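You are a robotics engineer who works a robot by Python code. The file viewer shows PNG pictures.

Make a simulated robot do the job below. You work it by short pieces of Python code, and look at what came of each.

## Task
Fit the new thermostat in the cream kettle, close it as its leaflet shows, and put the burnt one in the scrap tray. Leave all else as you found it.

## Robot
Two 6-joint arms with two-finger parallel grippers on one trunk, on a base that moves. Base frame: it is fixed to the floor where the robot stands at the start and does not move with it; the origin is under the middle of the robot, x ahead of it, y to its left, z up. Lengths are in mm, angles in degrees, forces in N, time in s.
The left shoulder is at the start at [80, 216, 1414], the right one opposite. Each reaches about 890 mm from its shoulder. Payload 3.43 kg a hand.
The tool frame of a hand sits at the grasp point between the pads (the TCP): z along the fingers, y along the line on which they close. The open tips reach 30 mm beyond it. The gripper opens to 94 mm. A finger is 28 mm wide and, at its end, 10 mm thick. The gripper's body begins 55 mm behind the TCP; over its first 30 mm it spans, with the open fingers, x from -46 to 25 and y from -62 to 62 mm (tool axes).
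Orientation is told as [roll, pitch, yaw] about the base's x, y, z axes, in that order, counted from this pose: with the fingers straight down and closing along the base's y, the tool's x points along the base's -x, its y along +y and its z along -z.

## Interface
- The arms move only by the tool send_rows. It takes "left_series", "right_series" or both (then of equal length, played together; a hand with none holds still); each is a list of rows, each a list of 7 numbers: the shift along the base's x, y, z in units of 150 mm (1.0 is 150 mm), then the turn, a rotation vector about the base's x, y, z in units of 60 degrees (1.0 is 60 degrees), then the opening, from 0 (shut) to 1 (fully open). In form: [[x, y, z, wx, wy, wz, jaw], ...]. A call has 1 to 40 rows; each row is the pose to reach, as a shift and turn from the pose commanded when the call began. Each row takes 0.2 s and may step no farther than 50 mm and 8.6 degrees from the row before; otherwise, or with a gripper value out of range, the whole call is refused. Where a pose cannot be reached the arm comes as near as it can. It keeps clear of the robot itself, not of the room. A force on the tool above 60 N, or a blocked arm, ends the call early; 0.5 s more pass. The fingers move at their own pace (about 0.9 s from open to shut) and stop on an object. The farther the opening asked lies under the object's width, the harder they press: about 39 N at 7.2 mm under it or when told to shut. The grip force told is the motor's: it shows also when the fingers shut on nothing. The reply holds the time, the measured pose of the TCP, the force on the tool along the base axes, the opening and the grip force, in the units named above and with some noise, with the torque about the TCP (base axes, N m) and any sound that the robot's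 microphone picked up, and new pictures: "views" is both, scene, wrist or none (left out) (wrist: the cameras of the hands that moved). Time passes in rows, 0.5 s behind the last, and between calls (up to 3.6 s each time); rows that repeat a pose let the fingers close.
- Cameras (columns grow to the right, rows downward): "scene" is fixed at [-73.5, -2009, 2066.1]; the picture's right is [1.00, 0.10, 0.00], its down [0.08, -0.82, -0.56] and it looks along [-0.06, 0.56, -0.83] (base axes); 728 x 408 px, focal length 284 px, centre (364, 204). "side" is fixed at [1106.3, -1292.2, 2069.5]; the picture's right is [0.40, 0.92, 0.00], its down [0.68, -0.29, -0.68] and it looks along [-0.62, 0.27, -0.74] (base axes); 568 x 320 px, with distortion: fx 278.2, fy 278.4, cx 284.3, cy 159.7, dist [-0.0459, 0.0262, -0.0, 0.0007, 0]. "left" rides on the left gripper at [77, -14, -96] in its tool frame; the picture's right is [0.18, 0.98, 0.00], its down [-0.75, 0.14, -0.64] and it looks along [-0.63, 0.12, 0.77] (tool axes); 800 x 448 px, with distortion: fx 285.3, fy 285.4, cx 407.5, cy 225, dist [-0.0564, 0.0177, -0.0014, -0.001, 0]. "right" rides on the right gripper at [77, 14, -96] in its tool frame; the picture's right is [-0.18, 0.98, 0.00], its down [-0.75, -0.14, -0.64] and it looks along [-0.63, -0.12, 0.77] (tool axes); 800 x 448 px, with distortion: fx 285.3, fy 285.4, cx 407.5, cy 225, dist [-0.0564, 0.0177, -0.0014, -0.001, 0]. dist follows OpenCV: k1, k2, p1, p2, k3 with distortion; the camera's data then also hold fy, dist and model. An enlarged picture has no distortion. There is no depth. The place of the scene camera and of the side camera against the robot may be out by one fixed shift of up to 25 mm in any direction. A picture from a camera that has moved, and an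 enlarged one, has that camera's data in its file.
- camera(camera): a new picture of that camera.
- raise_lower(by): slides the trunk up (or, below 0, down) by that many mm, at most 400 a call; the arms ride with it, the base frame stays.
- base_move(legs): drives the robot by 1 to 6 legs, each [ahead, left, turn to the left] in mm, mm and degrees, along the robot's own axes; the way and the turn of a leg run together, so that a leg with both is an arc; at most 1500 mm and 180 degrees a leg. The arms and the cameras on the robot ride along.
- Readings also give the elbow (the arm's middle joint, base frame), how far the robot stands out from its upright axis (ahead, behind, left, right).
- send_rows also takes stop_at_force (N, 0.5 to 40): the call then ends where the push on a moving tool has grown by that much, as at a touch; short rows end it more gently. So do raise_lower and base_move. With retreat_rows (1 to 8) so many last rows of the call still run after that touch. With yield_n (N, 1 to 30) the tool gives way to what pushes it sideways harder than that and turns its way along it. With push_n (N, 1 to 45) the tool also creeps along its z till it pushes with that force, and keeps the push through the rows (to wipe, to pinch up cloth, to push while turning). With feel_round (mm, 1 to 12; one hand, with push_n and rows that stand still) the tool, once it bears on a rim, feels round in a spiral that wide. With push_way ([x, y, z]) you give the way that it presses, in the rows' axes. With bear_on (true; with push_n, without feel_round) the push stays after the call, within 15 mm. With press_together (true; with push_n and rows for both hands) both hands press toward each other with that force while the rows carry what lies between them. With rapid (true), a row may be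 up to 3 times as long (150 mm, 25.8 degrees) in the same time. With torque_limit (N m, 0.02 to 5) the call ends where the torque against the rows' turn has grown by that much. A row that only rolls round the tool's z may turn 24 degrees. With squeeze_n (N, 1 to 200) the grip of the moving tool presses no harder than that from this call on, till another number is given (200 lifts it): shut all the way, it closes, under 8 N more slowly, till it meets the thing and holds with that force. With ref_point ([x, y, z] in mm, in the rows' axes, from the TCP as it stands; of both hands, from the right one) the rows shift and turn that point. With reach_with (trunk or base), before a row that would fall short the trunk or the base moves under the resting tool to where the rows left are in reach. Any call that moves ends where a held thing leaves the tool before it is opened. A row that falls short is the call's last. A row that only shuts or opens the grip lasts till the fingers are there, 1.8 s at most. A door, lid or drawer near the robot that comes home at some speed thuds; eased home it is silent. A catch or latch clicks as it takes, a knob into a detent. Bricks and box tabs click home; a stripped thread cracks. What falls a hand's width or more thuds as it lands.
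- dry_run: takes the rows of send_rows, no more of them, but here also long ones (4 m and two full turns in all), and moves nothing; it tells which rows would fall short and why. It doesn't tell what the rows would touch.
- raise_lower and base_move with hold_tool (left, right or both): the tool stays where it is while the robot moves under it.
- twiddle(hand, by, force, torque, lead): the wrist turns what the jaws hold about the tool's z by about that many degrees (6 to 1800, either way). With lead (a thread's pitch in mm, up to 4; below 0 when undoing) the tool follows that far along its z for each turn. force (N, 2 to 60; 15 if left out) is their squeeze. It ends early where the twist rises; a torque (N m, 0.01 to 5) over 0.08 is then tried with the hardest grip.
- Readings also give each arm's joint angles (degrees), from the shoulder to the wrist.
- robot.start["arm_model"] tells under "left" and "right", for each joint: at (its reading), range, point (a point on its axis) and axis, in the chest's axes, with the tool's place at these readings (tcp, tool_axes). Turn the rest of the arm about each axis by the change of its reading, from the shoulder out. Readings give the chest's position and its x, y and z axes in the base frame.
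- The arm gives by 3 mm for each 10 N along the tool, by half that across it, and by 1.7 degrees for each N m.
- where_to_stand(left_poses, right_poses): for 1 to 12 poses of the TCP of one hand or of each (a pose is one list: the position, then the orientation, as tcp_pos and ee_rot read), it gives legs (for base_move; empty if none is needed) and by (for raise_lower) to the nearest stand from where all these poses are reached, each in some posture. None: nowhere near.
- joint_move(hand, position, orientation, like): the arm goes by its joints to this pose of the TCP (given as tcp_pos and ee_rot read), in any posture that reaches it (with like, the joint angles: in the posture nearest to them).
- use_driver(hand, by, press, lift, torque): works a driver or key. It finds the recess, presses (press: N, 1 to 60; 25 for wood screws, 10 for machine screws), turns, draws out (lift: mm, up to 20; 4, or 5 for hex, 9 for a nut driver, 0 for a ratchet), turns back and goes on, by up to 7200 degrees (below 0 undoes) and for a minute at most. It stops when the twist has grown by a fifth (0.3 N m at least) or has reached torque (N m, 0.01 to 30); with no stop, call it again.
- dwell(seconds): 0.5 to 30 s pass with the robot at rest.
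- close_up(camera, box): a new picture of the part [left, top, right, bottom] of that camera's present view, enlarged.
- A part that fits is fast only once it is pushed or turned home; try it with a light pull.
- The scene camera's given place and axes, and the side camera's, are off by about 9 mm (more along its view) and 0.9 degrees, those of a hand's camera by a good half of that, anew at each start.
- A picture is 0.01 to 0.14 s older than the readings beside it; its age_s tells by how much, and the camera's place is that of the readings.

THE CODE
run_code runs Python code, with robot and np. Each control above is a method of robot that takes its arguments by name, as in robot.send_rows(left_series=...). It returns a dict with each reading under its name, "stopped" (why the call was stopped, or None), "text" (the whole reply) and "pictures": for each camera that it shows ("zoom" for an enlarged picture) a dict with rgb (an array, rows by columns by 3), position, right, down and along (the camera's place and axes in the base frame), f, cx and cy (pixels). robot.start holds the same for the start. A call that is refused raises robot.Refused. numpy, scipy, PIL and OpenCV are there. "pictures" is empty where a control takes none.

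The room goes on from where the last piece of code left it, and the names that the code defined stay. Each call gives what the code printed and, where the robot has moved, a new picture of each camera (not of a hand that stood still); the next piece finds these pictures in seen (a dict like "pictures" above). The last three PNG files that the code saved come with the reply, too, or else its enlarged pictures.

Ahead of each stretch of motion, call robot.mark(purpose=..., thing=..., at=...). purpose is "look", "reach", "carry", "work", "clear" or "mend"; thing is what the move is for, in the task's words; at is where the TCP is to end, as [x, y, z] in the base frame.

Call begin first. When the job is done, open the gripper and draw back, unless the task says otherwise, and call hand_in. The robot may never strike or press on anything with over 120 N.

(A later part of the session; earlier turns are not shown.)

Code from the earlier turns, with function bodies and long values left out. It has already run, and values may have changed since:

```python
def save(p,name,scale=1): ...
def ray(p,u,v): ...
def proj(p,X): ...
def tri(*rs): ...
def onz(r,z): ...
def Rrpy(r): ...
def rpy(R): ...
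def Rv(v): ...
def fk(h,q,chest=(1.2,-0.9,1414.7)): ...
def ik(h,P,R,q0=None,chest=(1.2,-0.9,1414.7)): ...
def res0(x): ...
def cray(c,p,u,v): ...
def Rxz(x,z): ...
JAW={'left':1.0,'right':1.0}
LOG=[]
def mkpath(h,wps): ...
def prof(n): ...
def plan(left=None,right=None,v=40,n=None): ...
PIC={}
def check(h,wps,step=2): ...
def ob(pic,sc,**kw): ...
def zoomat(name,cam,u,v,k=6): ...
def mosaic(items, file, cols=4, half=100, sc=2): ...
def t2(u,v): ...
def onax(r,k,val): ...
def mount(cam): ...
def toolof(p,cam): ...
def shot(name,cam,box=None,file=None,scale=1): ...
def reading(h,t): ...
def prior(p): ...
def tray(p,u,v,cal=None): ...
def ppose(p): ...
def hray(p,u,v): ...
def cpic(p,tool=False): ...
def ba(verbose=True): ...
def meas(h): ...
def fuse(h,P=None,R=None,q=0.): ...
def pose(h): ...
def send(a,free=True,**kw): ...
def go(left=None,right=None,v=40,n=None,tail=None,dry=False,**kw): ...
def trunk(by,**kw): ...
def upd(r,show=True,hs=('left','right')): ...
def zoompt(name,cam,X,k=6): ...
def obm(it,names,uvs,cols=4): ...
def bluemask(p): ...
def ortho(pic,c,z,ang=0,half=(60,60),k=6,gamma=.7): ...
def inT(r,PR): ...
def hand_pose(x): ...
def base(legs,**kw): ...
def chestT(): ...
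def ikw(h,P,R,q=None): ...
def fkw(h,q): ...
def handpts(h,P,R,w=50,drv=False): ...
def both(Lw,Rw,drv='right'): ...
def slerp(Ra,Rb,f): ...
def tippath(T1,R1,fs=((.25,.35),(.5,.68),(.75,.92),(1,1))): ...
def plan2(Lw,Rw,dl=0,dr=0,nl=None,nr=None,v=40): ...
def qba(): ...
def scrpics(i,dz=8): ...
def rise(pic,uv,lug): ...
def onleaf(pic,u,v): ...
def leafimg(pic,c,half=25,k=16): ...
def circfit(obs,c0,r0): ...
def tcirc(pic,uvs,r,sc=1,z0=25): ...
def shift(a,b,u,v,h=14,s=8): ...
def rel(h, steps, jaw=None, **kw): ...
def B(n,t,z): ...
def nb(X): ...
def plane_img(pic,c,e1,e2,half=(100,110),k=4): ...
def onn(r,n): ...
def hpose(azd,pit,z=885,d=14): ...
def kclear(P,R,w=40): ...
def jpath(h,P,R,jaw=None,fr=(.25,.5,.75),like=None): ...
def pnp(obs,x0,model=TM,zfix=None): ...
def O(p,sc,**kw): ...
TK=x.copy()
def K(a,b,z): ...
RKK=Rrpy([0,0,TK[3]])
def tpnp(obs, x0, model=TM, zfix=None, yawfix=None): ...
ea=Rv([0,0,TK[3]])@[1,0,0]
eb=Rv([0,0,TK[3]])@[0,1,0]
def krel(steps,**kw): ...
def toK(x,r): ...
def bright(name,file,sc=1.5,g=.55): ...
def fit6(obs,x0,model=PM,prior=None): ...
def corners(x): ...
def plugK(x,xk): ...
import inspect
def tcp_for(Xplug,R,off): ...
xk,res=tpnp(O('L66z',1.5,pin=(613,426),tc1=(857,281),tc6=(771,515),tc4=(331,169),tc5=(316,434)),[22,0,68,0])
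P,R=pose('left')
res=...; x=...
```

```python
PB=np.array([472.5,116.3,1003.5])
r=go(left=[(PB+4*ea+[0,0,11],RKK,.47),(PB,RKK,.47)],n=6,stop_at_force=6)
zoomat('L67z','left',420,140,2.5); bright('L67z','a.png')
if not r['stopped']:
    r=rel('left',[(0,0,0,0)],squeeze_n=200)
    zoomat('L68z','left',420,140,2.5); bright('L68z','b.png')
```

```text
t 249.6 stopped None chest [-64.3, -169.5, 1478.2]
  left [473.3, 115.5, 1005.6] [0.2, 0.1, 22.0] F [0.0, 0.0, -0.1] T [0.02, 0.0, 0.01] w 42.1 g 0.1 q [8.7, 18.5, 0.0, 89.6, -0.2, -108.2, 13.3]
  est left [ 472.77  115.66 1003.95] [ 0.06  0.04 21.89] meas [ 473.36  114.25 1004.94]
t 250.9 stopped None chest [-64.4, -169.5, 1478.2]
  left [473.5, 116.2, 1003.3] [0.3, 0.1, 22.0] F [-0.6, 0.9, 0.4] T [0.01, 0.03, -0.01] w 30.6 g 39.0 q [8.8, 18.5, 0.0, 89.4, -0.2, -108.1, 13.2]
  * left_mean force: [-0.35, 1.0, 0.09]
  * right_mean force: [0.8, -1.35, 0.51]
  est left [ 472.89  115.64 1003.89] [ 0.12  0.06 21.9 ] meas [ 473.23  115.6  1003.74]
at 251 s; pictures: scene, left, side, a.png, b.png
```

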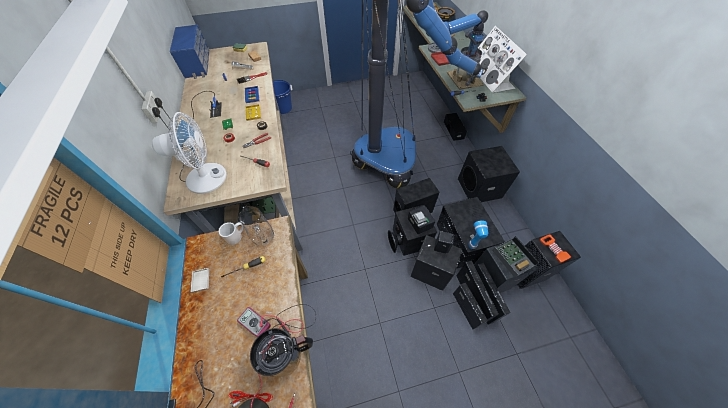

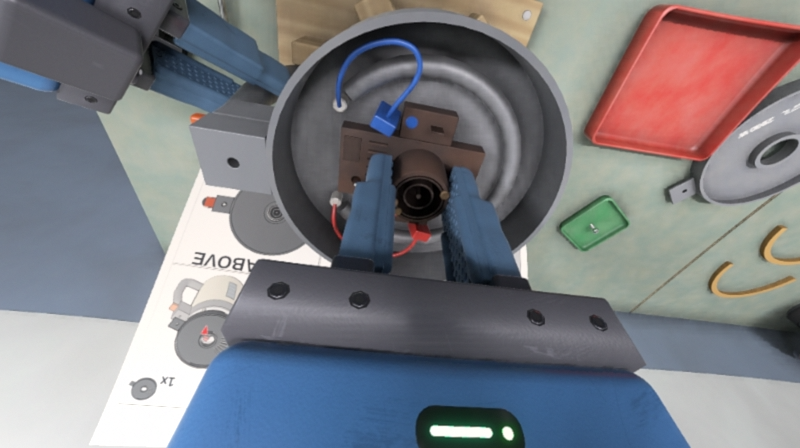

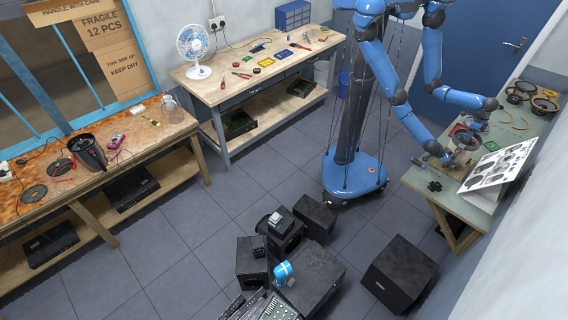

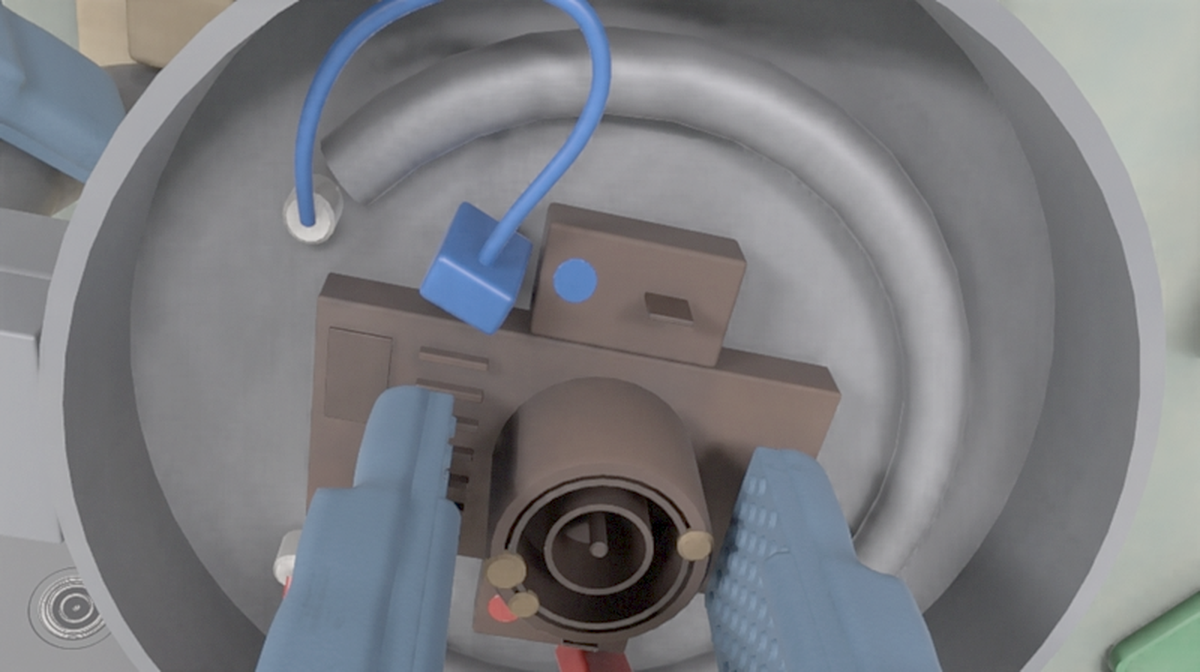

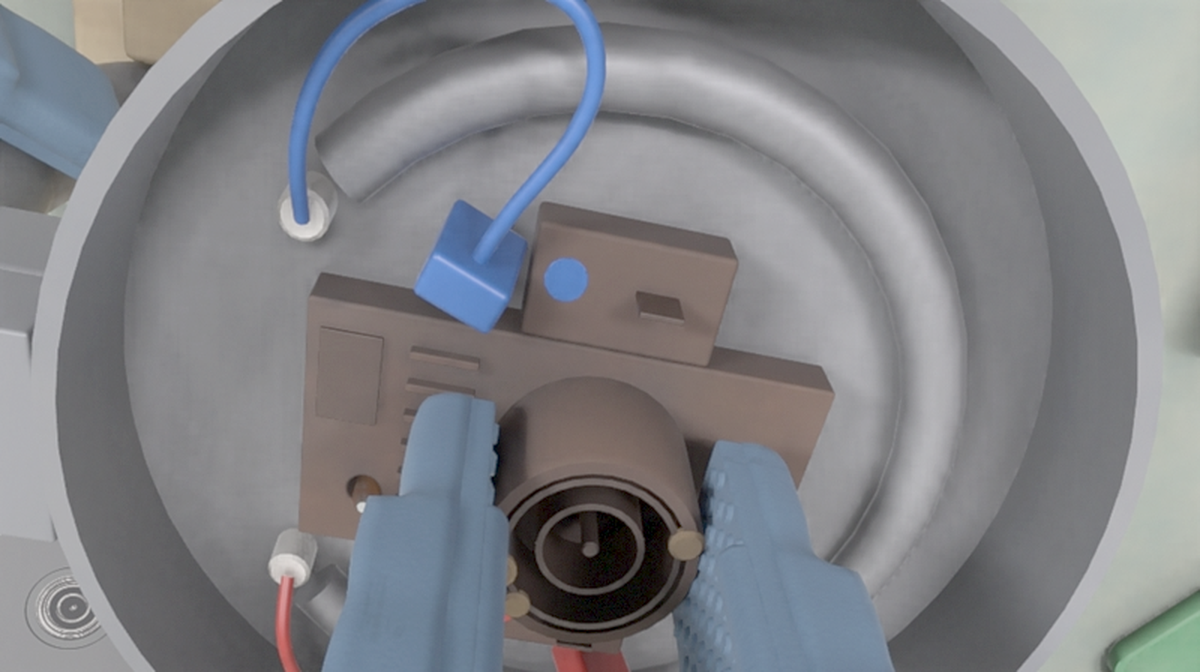

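```python
xg,res=tpnp(O('L68z',1.5,pin=(591,548),tc1=(835,393),tc4=(308,296),tc5=(299,531)),[0,0,49,0]); print(xg,res)
TG=pose('left')
robot.mark(purpose='work',thing='burnt thermostat',at=(PB+[0,0,22]).tolist())
r=rel('left',[(0,0,z) for z in (1,2.5,4.5,7,10,13,16,19,21,22)],stop_at_force=30)
zoomat('L69z','left',420,140,2.5); bright('L69z','a.png')
zoomat('S69','side',468,137,6); save(PIC['S69'],'c.png',2)
```

```text
[ 0.28  0.1  49.2  -0.11] [0.06 0.08 0.24 0.26]
t 253.3 stopped None chest [-64.3, -169.5, 1478.2]
  left [471.4, 116.4, 1024.9] [0.2, 0.1, 22.0] F [0.0, 0.3, -0.9] T [-0.02, -0.03, -0.02] w 30.6 g 38.9 q [8.9, 19.2, 0.0, 92.4, -0.2, -111.7, 13.1]
  est left [ 472.71  115.76 1025.51] [ 0.14  0.08 21.91] meas [ 472.21  116.11 1024.46]
at 253 s; pictures: scene, left, side, a.png, c.png
```

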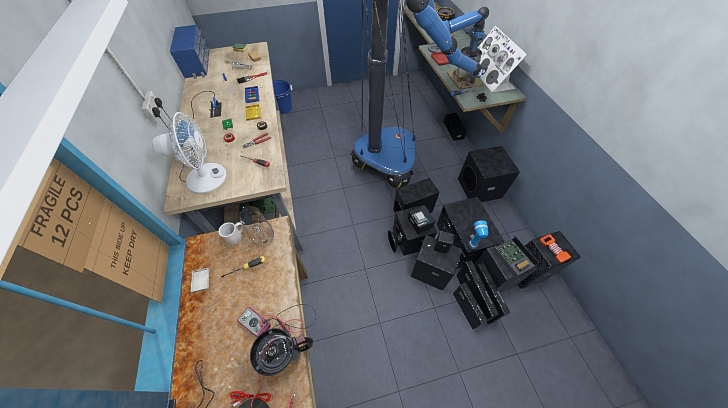

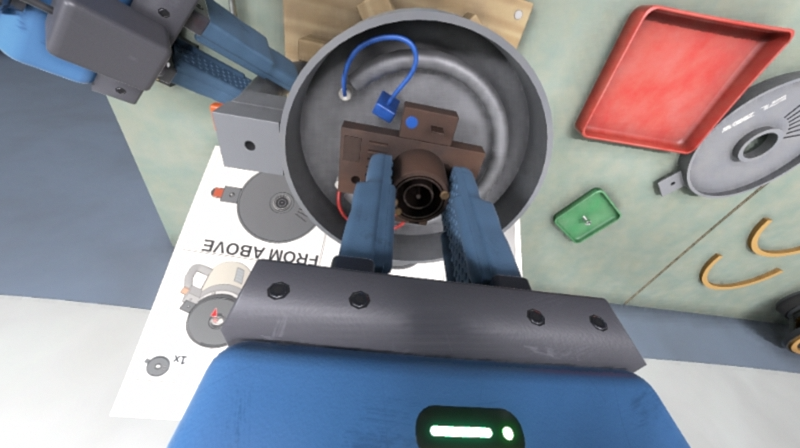

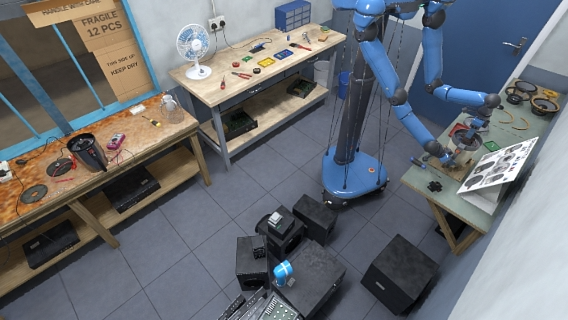

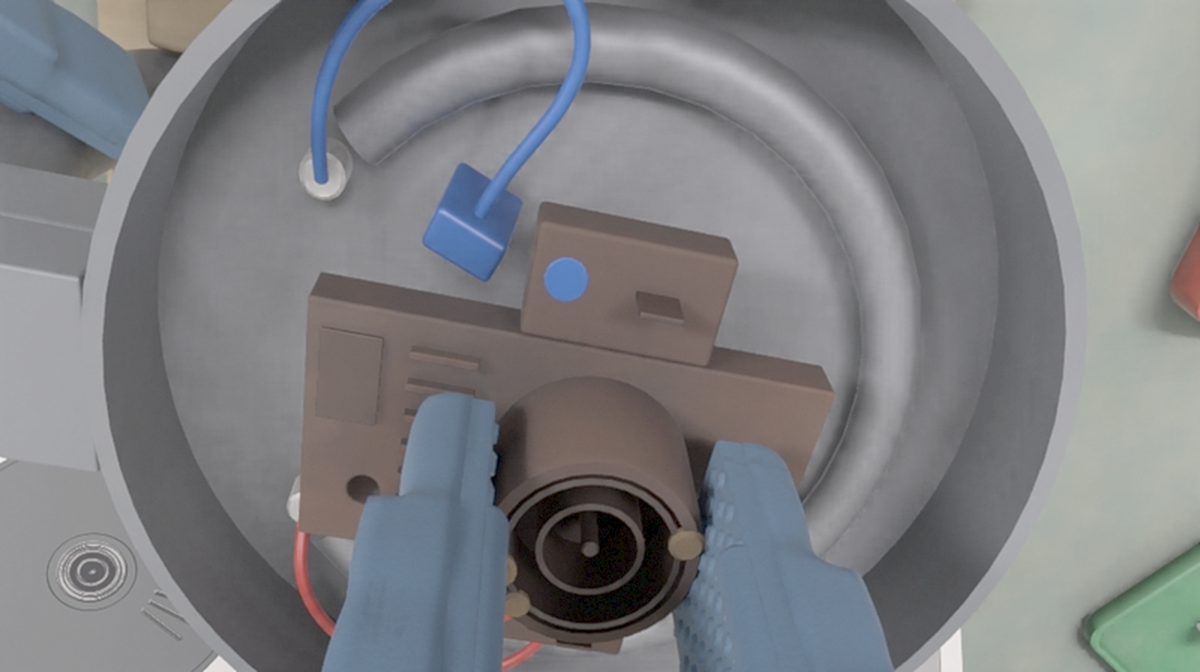

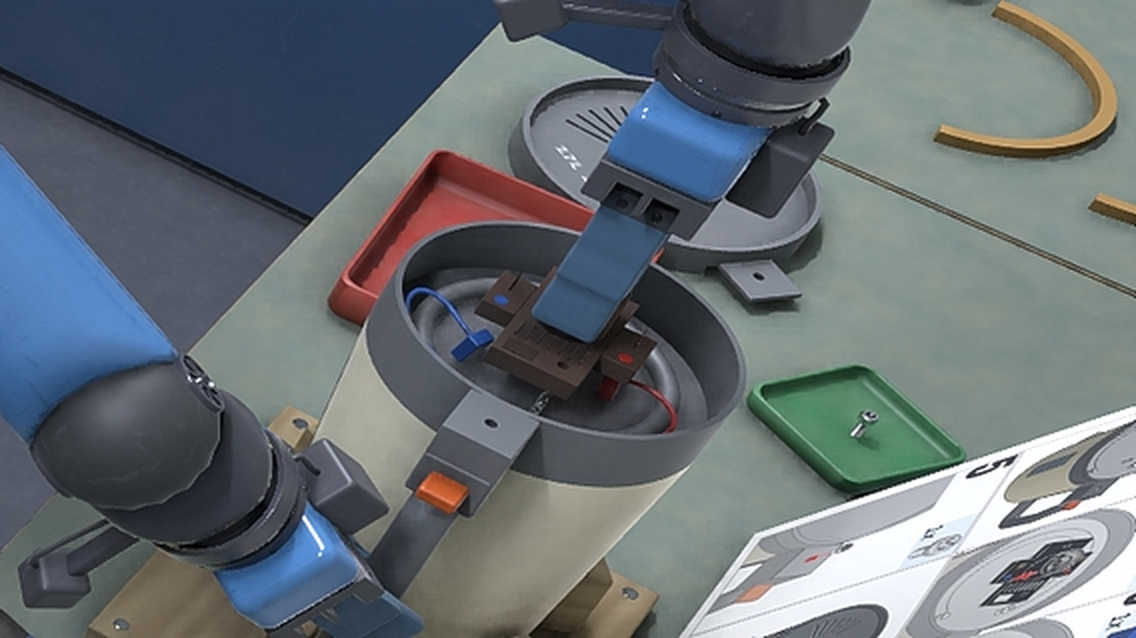

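```python
TRAY=np.array([316,360,833.5])
robot.mark(purpose='carry',thing='burnt thermostat',at=TRAY.tolist())
P,R=pose('left')
wp=[(P+[0,0,17],R,0),(K(-2,18,1046),R,0),(K(-8,85,1046),R,0)]
go(left=wp,dry=True)
r=go(left=wp,n=8)
shot('L70','left',file='b.png',scale=1.5)
print(zoompt('L70z','left',K(0,0,958),3)); bright('L70z','a.png')
zoomat('S70','side',468,137,6); save(PIC['S70'],'c.png',2)
```

```text
4 left hand would fall short: row 3, 4 (row 3: joint 5 at its end (1 is at the shoulder); short by 36.0 mm and 0.0 degrees; no clear posture reaches the last pose from here; it does with the base -71.0 mm ahead and 71.0 to the left; it does with the tool turned by [-14.0, -6.0, 0.0] degrees about the base axes; with reach_with the robot looks for a place from which the rows are in reach)
t 254.6 stopped None chest [-64.6, -169.2, 1478.2]
  left [453.9, 155.4, 1044.3] [-0.1, -0.4, 21.9] F [0.7, 0.0, -0.6] T [0.0, -0.02, 0.0] w 30.6 g 38.5 q [14.1, 18.2, 0.0, 97.3, 0.0, -115.1, 7.9]
  * left hand out of reach, approached as far as the arm can: row 5 (row 5: joint 5 at its end (1 is at the shoulder); short by 10.0 mm and 0.0 degrees)
  est left [ 443.08  174.76 1044.82] [ 0.03 -0.12 21.93] meas [ 454.05  154.77 1043.45]
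('L70z', np.float64(405.4856395989195), np.float64(229.93384879861907))
at 255 s; pictures: scene, left, side, b.png, a.png, c.png
```

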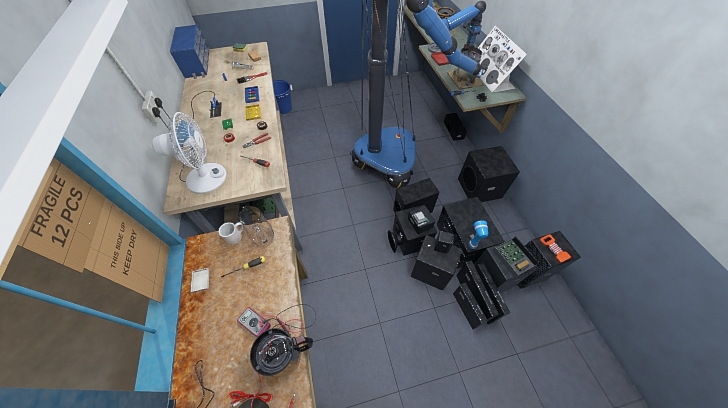

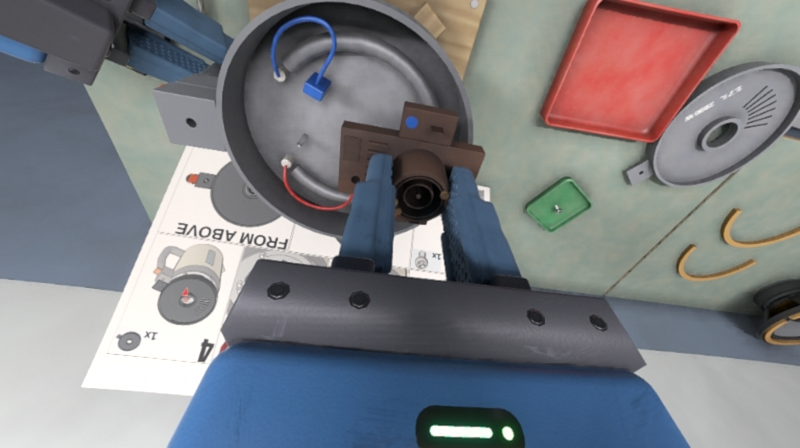

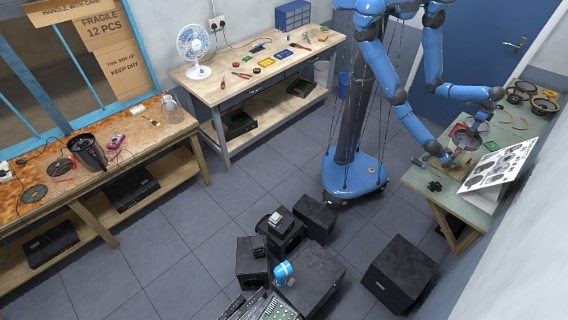

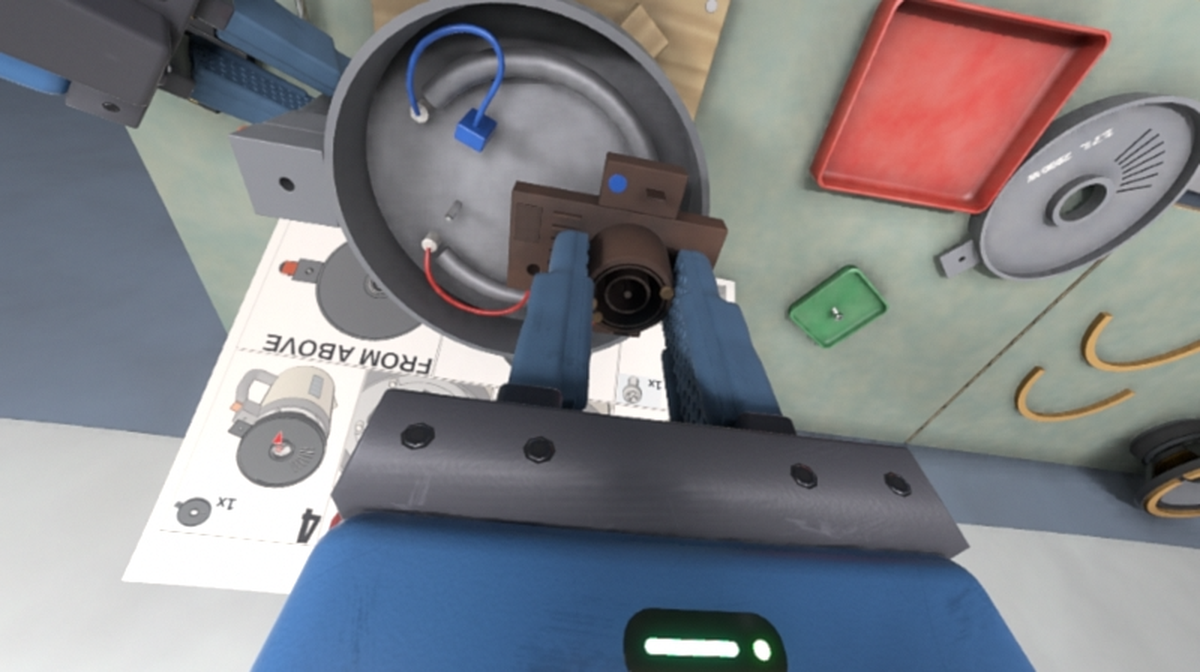

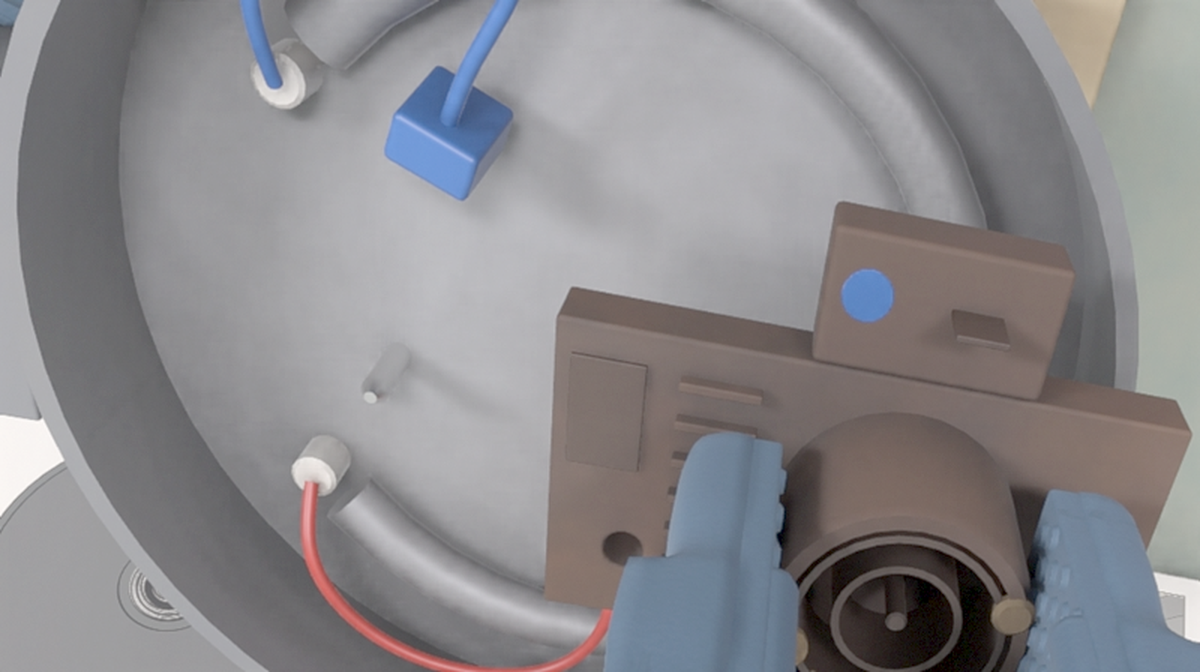

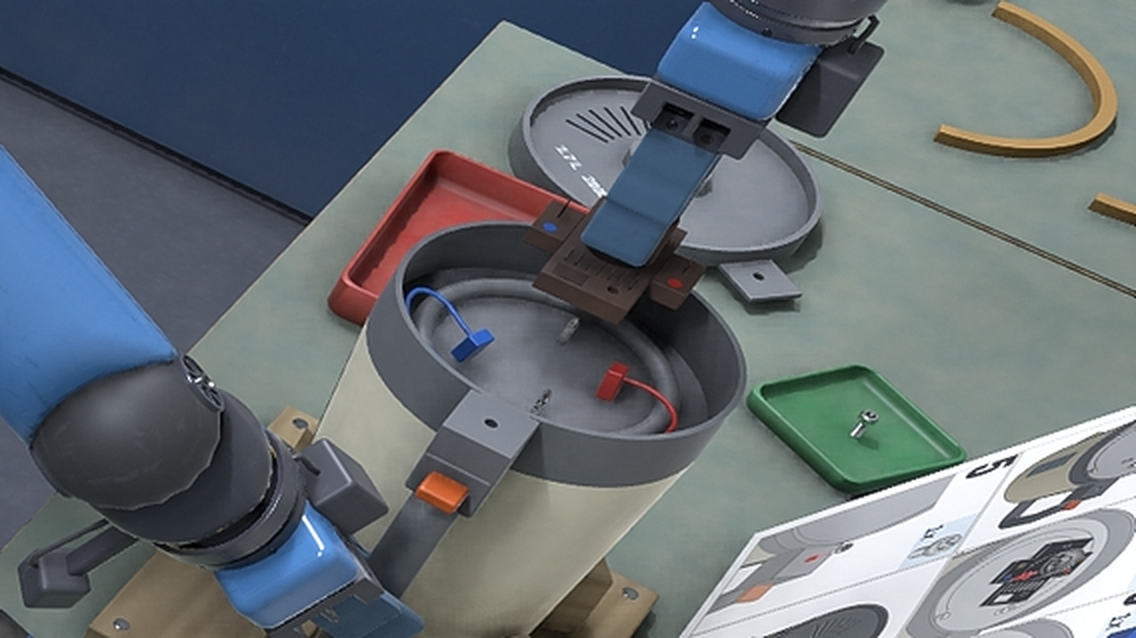

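```python
fuse('left'); 
for _ in range(3): fuse('left',*pose('left'),0)
print(pose('left')[0])
def toKw(P): d=np.array(P)-np.r_[TK[:2],0]; return np.array([d@ea,d@eb,d[2]]).round(1)
for r_ in LOG[-28:]:
    print(r_['time'],toKw(r_['left_tcp_pos']),r_['left_ee_rot'],r_['left_width'],r_['left_contact_force'],r_['stopped'])
print([k for k in PIC][-50:])
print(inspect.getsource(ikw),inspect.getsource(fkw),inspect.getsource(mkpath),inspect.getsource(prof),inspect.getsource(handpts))
print([ (j['range']) for j in robot.start['arm_model']['left']['joints']] if 'joints' in robot.start['arm_model']['left'] else robot.start['arm_model']['left'])
```

```text
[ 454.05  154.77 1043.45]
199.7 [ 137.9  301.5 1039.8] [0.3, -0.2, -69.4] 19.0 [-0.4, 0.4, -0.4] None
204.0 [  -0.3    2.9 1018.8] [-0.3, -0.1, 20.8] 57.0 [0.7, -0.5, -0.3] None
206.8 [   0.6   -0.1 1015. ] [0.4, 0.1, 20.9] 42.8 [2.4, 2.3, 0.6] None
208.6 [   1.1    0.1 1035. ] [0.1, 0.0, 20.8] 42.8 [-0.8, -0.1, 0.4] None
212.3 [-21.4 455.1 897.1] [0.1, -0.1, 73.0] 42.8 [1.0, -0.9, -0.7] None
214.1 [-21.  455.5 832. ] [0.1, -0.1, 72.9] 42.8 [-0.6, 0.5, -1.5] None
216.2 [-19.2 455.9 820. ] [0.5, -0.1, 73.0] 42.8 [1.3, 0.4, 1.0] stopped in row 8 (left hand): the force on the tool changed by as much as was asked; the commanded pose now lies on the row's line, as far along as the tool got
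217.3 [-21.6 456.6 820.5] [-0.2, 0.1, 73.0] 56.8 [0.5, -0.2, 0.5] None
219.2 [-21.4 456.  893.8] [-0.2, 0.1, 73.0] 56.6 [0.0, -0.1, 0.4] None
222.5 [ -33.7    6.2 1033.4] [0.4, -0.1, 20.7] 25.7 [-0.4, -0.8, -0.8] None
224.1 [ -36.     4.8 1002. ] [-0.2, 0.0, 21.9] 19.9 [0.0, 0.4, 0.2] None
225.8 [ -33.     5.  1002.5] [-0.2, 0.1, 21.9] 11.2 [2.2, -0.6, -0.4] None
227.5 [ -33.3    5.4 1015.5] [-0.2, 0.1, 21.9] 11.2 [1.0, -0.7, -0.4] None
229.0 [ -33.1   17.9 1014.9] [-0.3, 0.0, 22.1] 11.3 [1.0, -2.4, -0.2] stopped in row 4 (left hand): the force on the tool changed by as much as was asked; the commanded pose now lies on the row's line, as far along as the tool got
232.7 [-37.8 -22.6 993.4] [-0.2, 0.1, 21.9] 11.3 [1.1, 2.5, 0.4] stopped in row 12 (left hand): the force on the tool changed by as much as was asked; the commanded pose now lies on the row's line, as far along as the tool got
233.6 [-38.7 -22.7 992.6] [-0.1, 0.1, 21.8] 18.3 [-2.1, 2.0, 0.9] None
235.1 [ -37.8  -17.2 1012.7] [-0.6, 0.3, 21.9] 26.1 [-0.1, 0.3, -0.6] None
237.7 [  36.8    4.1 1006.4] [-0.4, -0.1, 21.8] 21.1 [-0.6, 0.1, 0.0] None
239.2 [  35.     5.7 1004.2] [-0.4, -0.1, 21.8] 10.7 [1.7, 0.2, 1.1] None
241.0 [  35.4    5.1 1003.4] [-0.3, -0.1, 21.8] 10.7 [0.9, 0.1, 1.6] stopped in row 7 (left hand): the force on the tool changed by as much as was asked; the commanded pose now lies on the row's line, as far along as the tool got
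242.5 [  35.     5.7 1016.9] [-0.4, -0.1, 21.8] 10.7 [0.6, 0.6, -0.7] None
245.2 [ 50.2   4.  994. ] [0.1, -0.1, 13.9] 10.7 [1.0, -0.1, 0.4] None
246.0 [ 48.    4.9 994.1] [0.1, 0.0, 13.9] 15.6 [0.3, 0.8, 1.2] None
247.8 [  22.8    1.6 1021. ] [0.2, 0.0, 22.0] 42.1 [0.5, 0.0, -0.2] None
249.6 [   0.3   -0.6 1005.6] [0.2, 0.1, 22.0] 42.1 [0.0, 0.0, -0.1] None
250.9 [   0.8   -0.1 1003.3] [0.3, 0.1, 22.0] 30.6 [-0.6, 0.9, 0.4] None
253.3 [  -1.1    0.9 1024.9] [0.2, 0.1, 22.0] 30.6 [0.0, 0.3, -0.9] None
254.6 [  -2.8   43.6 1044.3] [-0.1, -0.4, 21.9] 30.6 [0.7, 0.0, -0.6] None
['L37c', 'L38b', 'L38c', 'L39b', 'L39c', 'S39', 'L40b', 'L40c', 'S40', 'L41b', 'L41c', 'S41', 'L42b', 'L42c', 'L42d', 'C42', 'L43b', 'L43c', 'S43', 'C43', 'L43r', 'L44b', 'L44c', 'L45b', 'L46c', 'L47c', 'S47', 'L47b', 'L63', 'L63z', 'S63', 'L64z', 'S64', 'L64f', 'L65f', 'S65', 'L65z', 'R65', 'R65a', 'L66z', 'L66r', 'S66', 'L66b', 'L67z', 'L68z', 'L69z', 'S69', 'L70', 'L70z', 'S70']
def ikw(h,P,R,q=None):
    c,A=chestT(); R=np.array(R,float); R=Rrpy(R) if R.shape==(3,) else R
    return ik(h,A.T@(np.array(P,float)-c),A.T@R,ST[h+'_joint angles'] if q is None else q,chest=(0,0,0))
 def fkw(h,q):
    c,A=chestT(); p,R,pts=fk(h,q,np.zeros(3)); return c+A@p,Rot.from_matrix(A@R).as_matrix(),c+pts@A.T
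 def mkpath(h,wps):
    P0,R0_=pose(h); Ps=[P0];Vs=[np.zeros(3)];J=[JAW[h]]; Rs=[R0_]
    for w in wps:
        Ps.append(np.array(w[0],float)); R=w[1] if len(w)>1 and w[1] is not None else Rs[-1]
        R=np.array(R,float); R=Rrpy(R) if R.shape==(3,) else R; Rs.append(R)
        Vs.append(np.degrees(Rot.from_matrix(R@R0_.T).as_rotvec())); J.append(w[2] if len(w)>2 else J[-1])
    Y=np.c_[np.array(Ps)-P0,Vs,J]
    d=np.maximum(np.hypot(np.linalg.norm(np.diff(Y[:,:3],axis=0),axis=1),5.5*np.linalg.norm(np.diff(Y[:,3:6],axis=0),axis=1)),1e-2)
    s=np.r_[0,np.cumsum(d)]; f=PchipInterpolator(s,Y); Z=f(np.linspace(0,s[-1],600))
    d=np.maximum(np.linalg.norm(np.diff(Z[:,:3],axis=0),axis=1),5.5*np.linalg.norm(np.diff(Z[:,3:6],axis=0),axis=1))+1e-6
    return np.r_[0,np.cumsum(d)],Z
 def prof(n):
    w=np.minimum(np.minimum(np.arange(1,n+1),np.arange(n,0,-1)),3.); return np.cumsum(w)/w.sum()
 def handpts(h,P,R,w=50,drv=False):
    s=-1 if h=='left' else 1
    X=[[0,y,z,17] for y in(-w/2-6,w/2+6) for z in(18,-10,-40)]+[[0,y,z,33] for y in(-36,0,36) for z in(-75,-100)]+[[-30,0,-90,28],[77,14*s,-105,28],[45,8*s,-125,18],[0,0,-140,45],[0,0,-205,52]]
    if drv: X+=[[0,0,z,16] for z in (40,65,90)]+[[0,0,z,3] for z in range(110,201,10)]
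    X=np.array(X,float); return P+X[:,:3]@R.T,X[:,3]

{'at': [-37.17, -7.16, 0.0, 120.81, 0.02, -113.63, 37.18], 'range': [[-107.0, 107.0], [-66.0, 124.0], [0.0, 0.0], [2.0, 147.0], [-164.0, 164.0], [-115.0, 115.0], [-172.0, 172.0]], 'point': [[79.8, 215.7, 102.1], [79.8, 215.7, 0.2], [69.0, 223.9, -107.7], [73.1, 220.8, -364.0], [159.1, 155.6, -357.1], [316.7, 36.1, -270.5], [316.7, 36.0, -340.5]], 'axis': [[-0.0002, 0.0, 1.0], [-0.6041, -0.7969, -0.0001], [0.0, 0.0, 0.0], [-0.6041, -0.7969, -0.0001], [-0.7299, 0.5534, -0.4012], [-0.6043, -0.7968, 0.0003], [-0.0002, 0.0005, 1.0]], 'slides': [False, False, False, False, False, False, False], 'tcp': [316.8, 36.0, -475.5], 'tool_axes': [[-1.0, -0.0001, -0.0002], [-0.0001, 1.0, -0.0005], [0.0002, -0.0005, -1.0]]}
at 255 s; pictures: none, as the robot has not moved
```

```python
last=None
for r_ in LOG:
    q=r_['right_joint angles']
    if last is None or np.abs(np.array(q)-last).max()>4:
        print(r_['time'],'R',r_['right_tcp_pos'],r_['right_ee_rot'],q,r_['right_width'],'chest',r_['chest position'],'| L',r_['left_tcp_pos'],r_['left_ee_rot'])
        last=np.array(q)
print([(r_['time'],r_['left_contact_force'][2]) for r_ in LOG if r_['left_contact_force'][2]<-3])
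P,R=pose('left')
wpT=[((443,215,1041),RKK,0),((422,290,1022),RKK,0),((350,350,935),RKK,0),((318,360,875),RKK,0),((316,360,840),RKK,0)]
check('left',wpT); go(left=wpT,dry=True)
```

```text
4.2 R [419.7, -271.9, 1020.1] [30.1, -30.0, -0.3] [32.2, -5.6, 0.0, 125.2, 43.0, -106.4, -22.5] 60.0 chest [1.0, -0.7, 1414.7] | L [593.4, 548.8, 949.8] [0.1, 0.1, -58.9]
22.5 R [433.0, -103.7, 1231.9] [40.0, -29.9, -0.4] [4.1, 1.7, 0.0, 139.9, 44.4, -107.9, 12.5] 50.9 chest [-0.4, -0.1, 1503.4] | L [469.8, -21.2, 1166.1] [41.9, -41.5, -120.8]
25.3 R [453.9, -61.3, 1188.8] [36.4, -29.9, 0.1] [-6.2, 0.2, 0.0, 133.2, 33.6, -98.3, 11.7] 28.1 chest [-0.6, -0.2, 1503.4] | L [469.4, -23.2, 1166.0] [41.7, -41.3, -120.6]
34.4 R [504.4, 26.2, 1204.2] [0.2, -0.2, 40.0] [-40.0, 57.6, 0.0, 51.2, 0.2, -108.7, 0.1] 28.1 chest [-65.2, -171.9, 1503.1] | L [449.6, 177.1, 1051.2] [-20.1, 0.1, 19.9]
89.1 R [506.4, 29.8, 1195.8] [-0.2, 0.5, 163.4] [-40.4, 58.2, 0.0, 48.8, -0.4, -106.6, -123.2] 28.1 chest [-65.2, -171.7, 1503.1] | L [449.0, 175.6, 1051.7] [-20.1, 0.1, 19.9]
138.7 R [508.5, 28.5, 1199.2] [-0.5, 0.2, 143.5] [-40.2, 58.3, 0.0, 49.4, -0.2, -107.1, -103.4] 28.1 chest [-65.0, -171.6, 1503.1] | L [449.1, 175.7, 1051.5] [-20.1, 0.1, 19.9]
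158.9 R [506.7, 31.1, 1200.4] [-0.2, 0.5, 135.5] [-40.5, 58.8, 0.0, 48.2, -0.5, -106.8, -95.3] 28.1 chest [-65.1, -171.7, 1503.1] | L [448.9, 175.7, 1051.6] [-20.1, 0.1, 19.9]
163.0 R [350.7, -341.3, 1197.9] [-77.4, 0.1, 112.3] [11.7, -32.0, 0.0, 140.6, 49.6, -45.6, -137.9] 28.1 chest [-65.2, -172.2, 1503.1] | L [472.5, 116.0, 1018.0] [0.0, 0.1, 20.9]
192.5 R [358.1, -123.3, 810.5] [-86.6, -0.2, 110.6] [-51.5, -15.7, 0.0, 95.1, -101.0, -31.2, 15.0] 28.1 chest [-64.7, -168.2, 1275.3] | L [487.8, 445.7, 844.9] [0.3, -0.2, -69.4]
196.8 R [308.4, -144.1, 799.3] [-86.4, -0.2, 110.5] [-59.3, -21.9, 0.0, 97.9, -101.6, -39.4, 18.0] 45.6 chest [-64.8, -168.2, 1275.3] | L [487.8, 445.8, 845.0] [0.3, -0.2, -69.4]
204.0 R [500.1, -42.5, 923.0] [-0.2, -51.8, 70.9] [-24.0, 21.3, 0.0, 57.9, 48.6, -49.8, -69.5] 39.4 chest [-64.7, -169.9, 1470.2] | L [471.4, 118.5, 1018.8] [-0.3, -0.1, 20.8]
206.8 R [511.8, -6.8, 888.2] [0.2, -52.0, 70.5] [-27.0, 33.1, 0.0, 30.9, 60.9, -38.7, -85.0] 22.8 chest [-64.4, -170.0, 1470.2] | L [473.4, 116.1, 1015.0] [0.4, 0.1, 20.9]
214.1 R [511.7, -6.4, 888.6] [-0.2, -52.2, 71.0] [-27.1, 25.2, 0.0, 57.3, 45.7, -49.6, -64.0] 35.9 chest [-63.4, -170.4, 1405.3] | L [283.7, 530.9, 832.0] [0.1, -0.1, 72.9]
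219.2 R [512.8, -7.1, 887.7] [-0.3, -52.2, 71.0] [-27.1, 36.1, 0.0, 23.3, 66.6, -36.4, -92.2] 35.9 chest [-64.3, -169.2, 1478.2] | L [283.1, 531.2, 893.8] [-0.2, 0.1, 73.0]
[(167.1, -6.7), (168.9, -5.0)]
0 [ 452.  167. 1043.] [  15.6   18.3    0.    97.     0.  -115.     6.4] 0.3 dk 46.0
2 [ 440.  229. 1040.] [  23.3   19.6    0.    94.3   -0.  -114.    -1.4] 0.0 dk 107.0
4 [ 418.  297. 1018.] [  32.    20.6    0.    88.9   -0.  -109.5  -10. ] 0.0 dk 179.0
6 [376. 336. 970.] [  38.9   17.5    0.    84.9   -0.  -102.3  -16.9] 0.0 dk 231.0
8 [334. 356. 911.] [ 44.3  14.2   0.   79.   -0.  -93.1 -22.4] 0.0 dk 268.0
10 [316. 360. 853.] [ 46.3  14.2   0.   68.3  -0.  -82.4 -24.4] 0.0 dk 281.0
11 [316. 360. 840.] [ 46.3  14.8   0.   65.1  -0.  -79.9 -24.4] 0.0 dk 282.0
12 every row is in reach
at 255 s; pictures: scene, side
```

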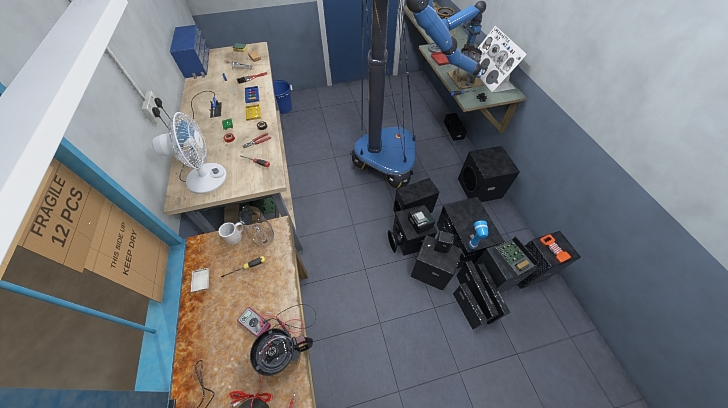

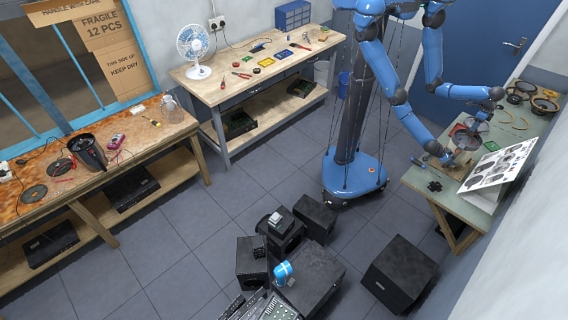

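```python
Pr,Rr_=pose('right'); Ppre=Pr-55*Rr_[:,2]
q0,e=ikw('right',Ppre,Rr_); print(q0,e)
QW=np.array([-59.3,-21.9,0,97.9,-101.6,-39.4,18.0])
wpR=[(Pr-25*Rr_[:,2],Rr_,.42),(Ppre,Rr_,.42)]
for f in (.2,.4,.6,.8,1):
    p,R_,pts=fkw('right',q0+f*(QW-q0)); wpR.append((p,R_,.42+.06*f)); print(f,p.round(),rpy(R_),nb(p), 'cam',(p+R_@[77,14,-96]).round())
j=JAW['right']; JAW['right']=.42
a=plan2(wpT,wpR,dr=0); JAW['right']=j
print(len(a['right_series']),robot.dry_run(**a)['text'])
check('right',wpR,3)
```

```text
[-23.2  21.3   0.   56.   50.5 -49.1 -72.4] 0.0
0.2 [438. -78. 857.] [-12.12 -32.58  78.4 ] [ 382.9 -227.2  856.8] cam [ 382. -182.  892.]
0.4 [ 404. -119.  838.] [-27.83 -18.03  83.51] [ 336.2  -253.77  838.47] cam [ 336. -209.  889.]
0.6 [ 383. -149.  866.] [-46.89  -9.17  88.92] [ 306.41 -274.41  865.88] cam [ 302. -232.  908.]
0.8 [ 357. -155.  927.] [-67.27  -4.4   97.48] [ 279.32 -271.36  926.8 ] cam [ 274. -246.  945.]
1 [ 308. -142. 1003.] [-86.38  -0.22 110.65] [ 237.79 -241.9  1002.65] cam [ 244. -249.  994.]
19 every row is in reach
0 [509. -17. 897.] [-26.1  30.3   0.   36.   58.9 -40.5 -82.9] 0.0 dk 148.0
3 [464. -67. 887.] [-26.   15.5   0.   62.3  36.3 -48.2 -64.3] 0.0 dk 194.0
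6 [420. -98. 844.] [-33.9   8.5   0.   69.    5.3 -46.9 -45.6] 0.0 dk 231.0
9 [ 393. -137.  848.] [-41.4  -0.4   0.   77.2 -26.3 -44.6 -26.8] 0.0 dk 276.0
12 [ 371. -153.  894.] [-48.5  -9.2   0.   85.4 -56.3 -41.3  -8.4] 0.0 dk 299.0
15 [ 339. -153.  959.] [-55.4 -17.    0.   93.1 -84.4 -41.1   7.4] 0.0 dk 311.0
18 [ 308. -142. 1003.] [ -59.3  -21.9    0.    97.9 -101.6  -39.4   18. ] 0.0 dk 317.0
at 255 s; pictures: scene, side
```

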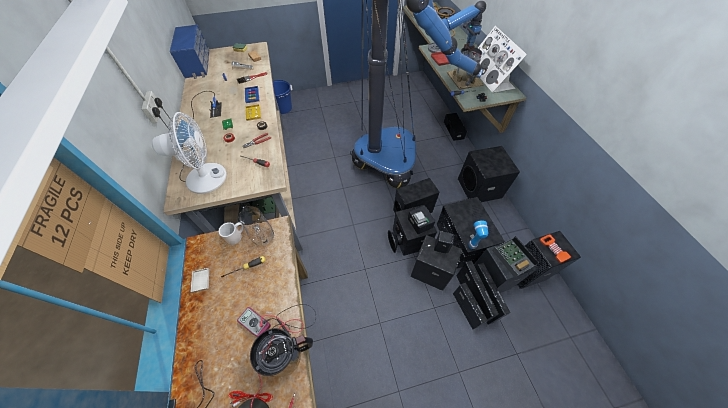

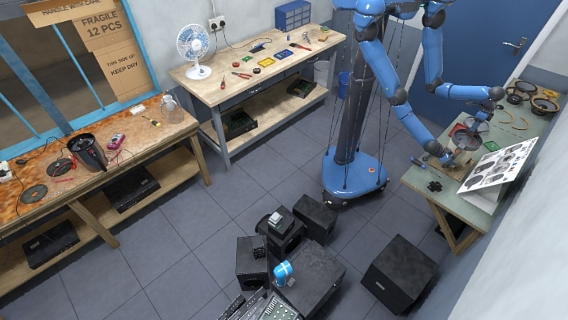

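```python
PW,RW,_=fkw('right',QW)
wpR=[(Pr-25*Rr_[:,2],Rr_,.40),(Ppre,Rr_,.40)]
for f in (.2,.4,.6,.8,1):
    p,R_,pts=fkw('right',q0+f*(QW-q0)); wpR.append((Ppre+f*(PW-Ppre)+np.sin(np.pi*f)*np.array([0,-25,-10]),R_,.40+.08*f))
j=JAW['right']; JAW['right']=.40
a=plan2(wpT,wpR,nl=14); check('right',wpR,3); JAW['right']=j
t=robot.dry_run(**a)['text']; print(len(a['right_series']),t)
if t.startswith('every'):
    robot.mark(purpose='clear',thing='kettle handle',at=PW.tolist())
    rel('right',[(0,0,0,.40)])
    robot.mark(purpose='carry',thing='burnt thermostat',at=[316,360,831])
    r=send(plan2(wpT,wpR,nl=14))
    shot('L71','left',file='b.png',scale=1.5)
    zoomat('S71','side',468,137,6); save(PIC['S71'],'c.png',2)
```

```text
0 [509. -17. 897.] [-26.1  30.3   0.   35.9  58.9 -40.5 -82.9] 0.0 dk 148.0
3 [477. -70. 929.] [-24.9  15.3   0.   70.6  32.9 -55.5 -59.4] 0.0 dk 197.0
6 [441. -97. 938.] [-32.4   8.6   0.   86.    4.9 -64.2 -45.5] 0.0 dk 226.0
9 [ 402. -121.  953.] [-42.6  -0.7   0.   96.6 -21.4 -62.6 -35.1] 0.0 dk 258.0
12 [ 364. -135.  971.] [-52.  -10.5   0.  100.9 -47.6 -52.8 -20.6] 0.0 dk 284.0
15 [ 329. -141.  990.] [-59.  -17.9   0.   99.7 -78.2 -45.4  -0.1] 0.0 dk 305.0
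18 [ 308. -142. 1003.] [ -59.3  -21.9    0.    97.9 -101.6  -39.4   18. ] 0.0 dk 317.0
19 every row is in reach
t 255.6 stopped None chest [-64.2, -169.1, 1478.2]
  right [512.0, -6.1, 887.2] [1.2, -52.4, 69.6] F [0.0, -0.1, 0.0] T [-0.02, 0.02, -0.01] w 37.7 g 0.0 q [-27.1, 37.4, 0.0, 20.5, 68.8, -36.3, -94.1]
  * left_mean force: [0.04, 0.26, -0.69]
  * right_mean force: [-0.18, -0.87, 0.57]
  est right [512.33  -7.04 888.29] [  0.36 -52.24  70.4 ] meas [511.96  -6.37 887.73]
t 259.6 stopped None chest [-64.5, -169.4, 1478.2]
  left [315.9, 357.3, 839.3] [0.4, 0.0, 21.9] F [0.2, -0.3, -1.0] T [0.02, -0.02, 0.01] w 30.6 g 39.1 q [46.0, 14.4, 0.0, 65.5, -0.4, -79.8, -23.9]
  right [305.5, -140.7, 1002.8] [-86.1, -0.5, 110.4] F [1.1, 0.6, 0.7] T [-0.01, -0.02, -0.01] w 44.1 g 0.0 q [-60.3, -21.7, 0.0, 97.9, -100.3, -40.4, 17.3]
  est left [315.84 356.99 839.01] [ 0.33  0.05 21.89] meas [315.82 356.58 838.87]
  est right [ 306.08 -141.34 1002.39] [-86.08  -0.46 110.4 ] meas [ 305.92 -141.24 1002.37]
at 260 s; pictures: scene, right, left, side, b.png, c.png
```

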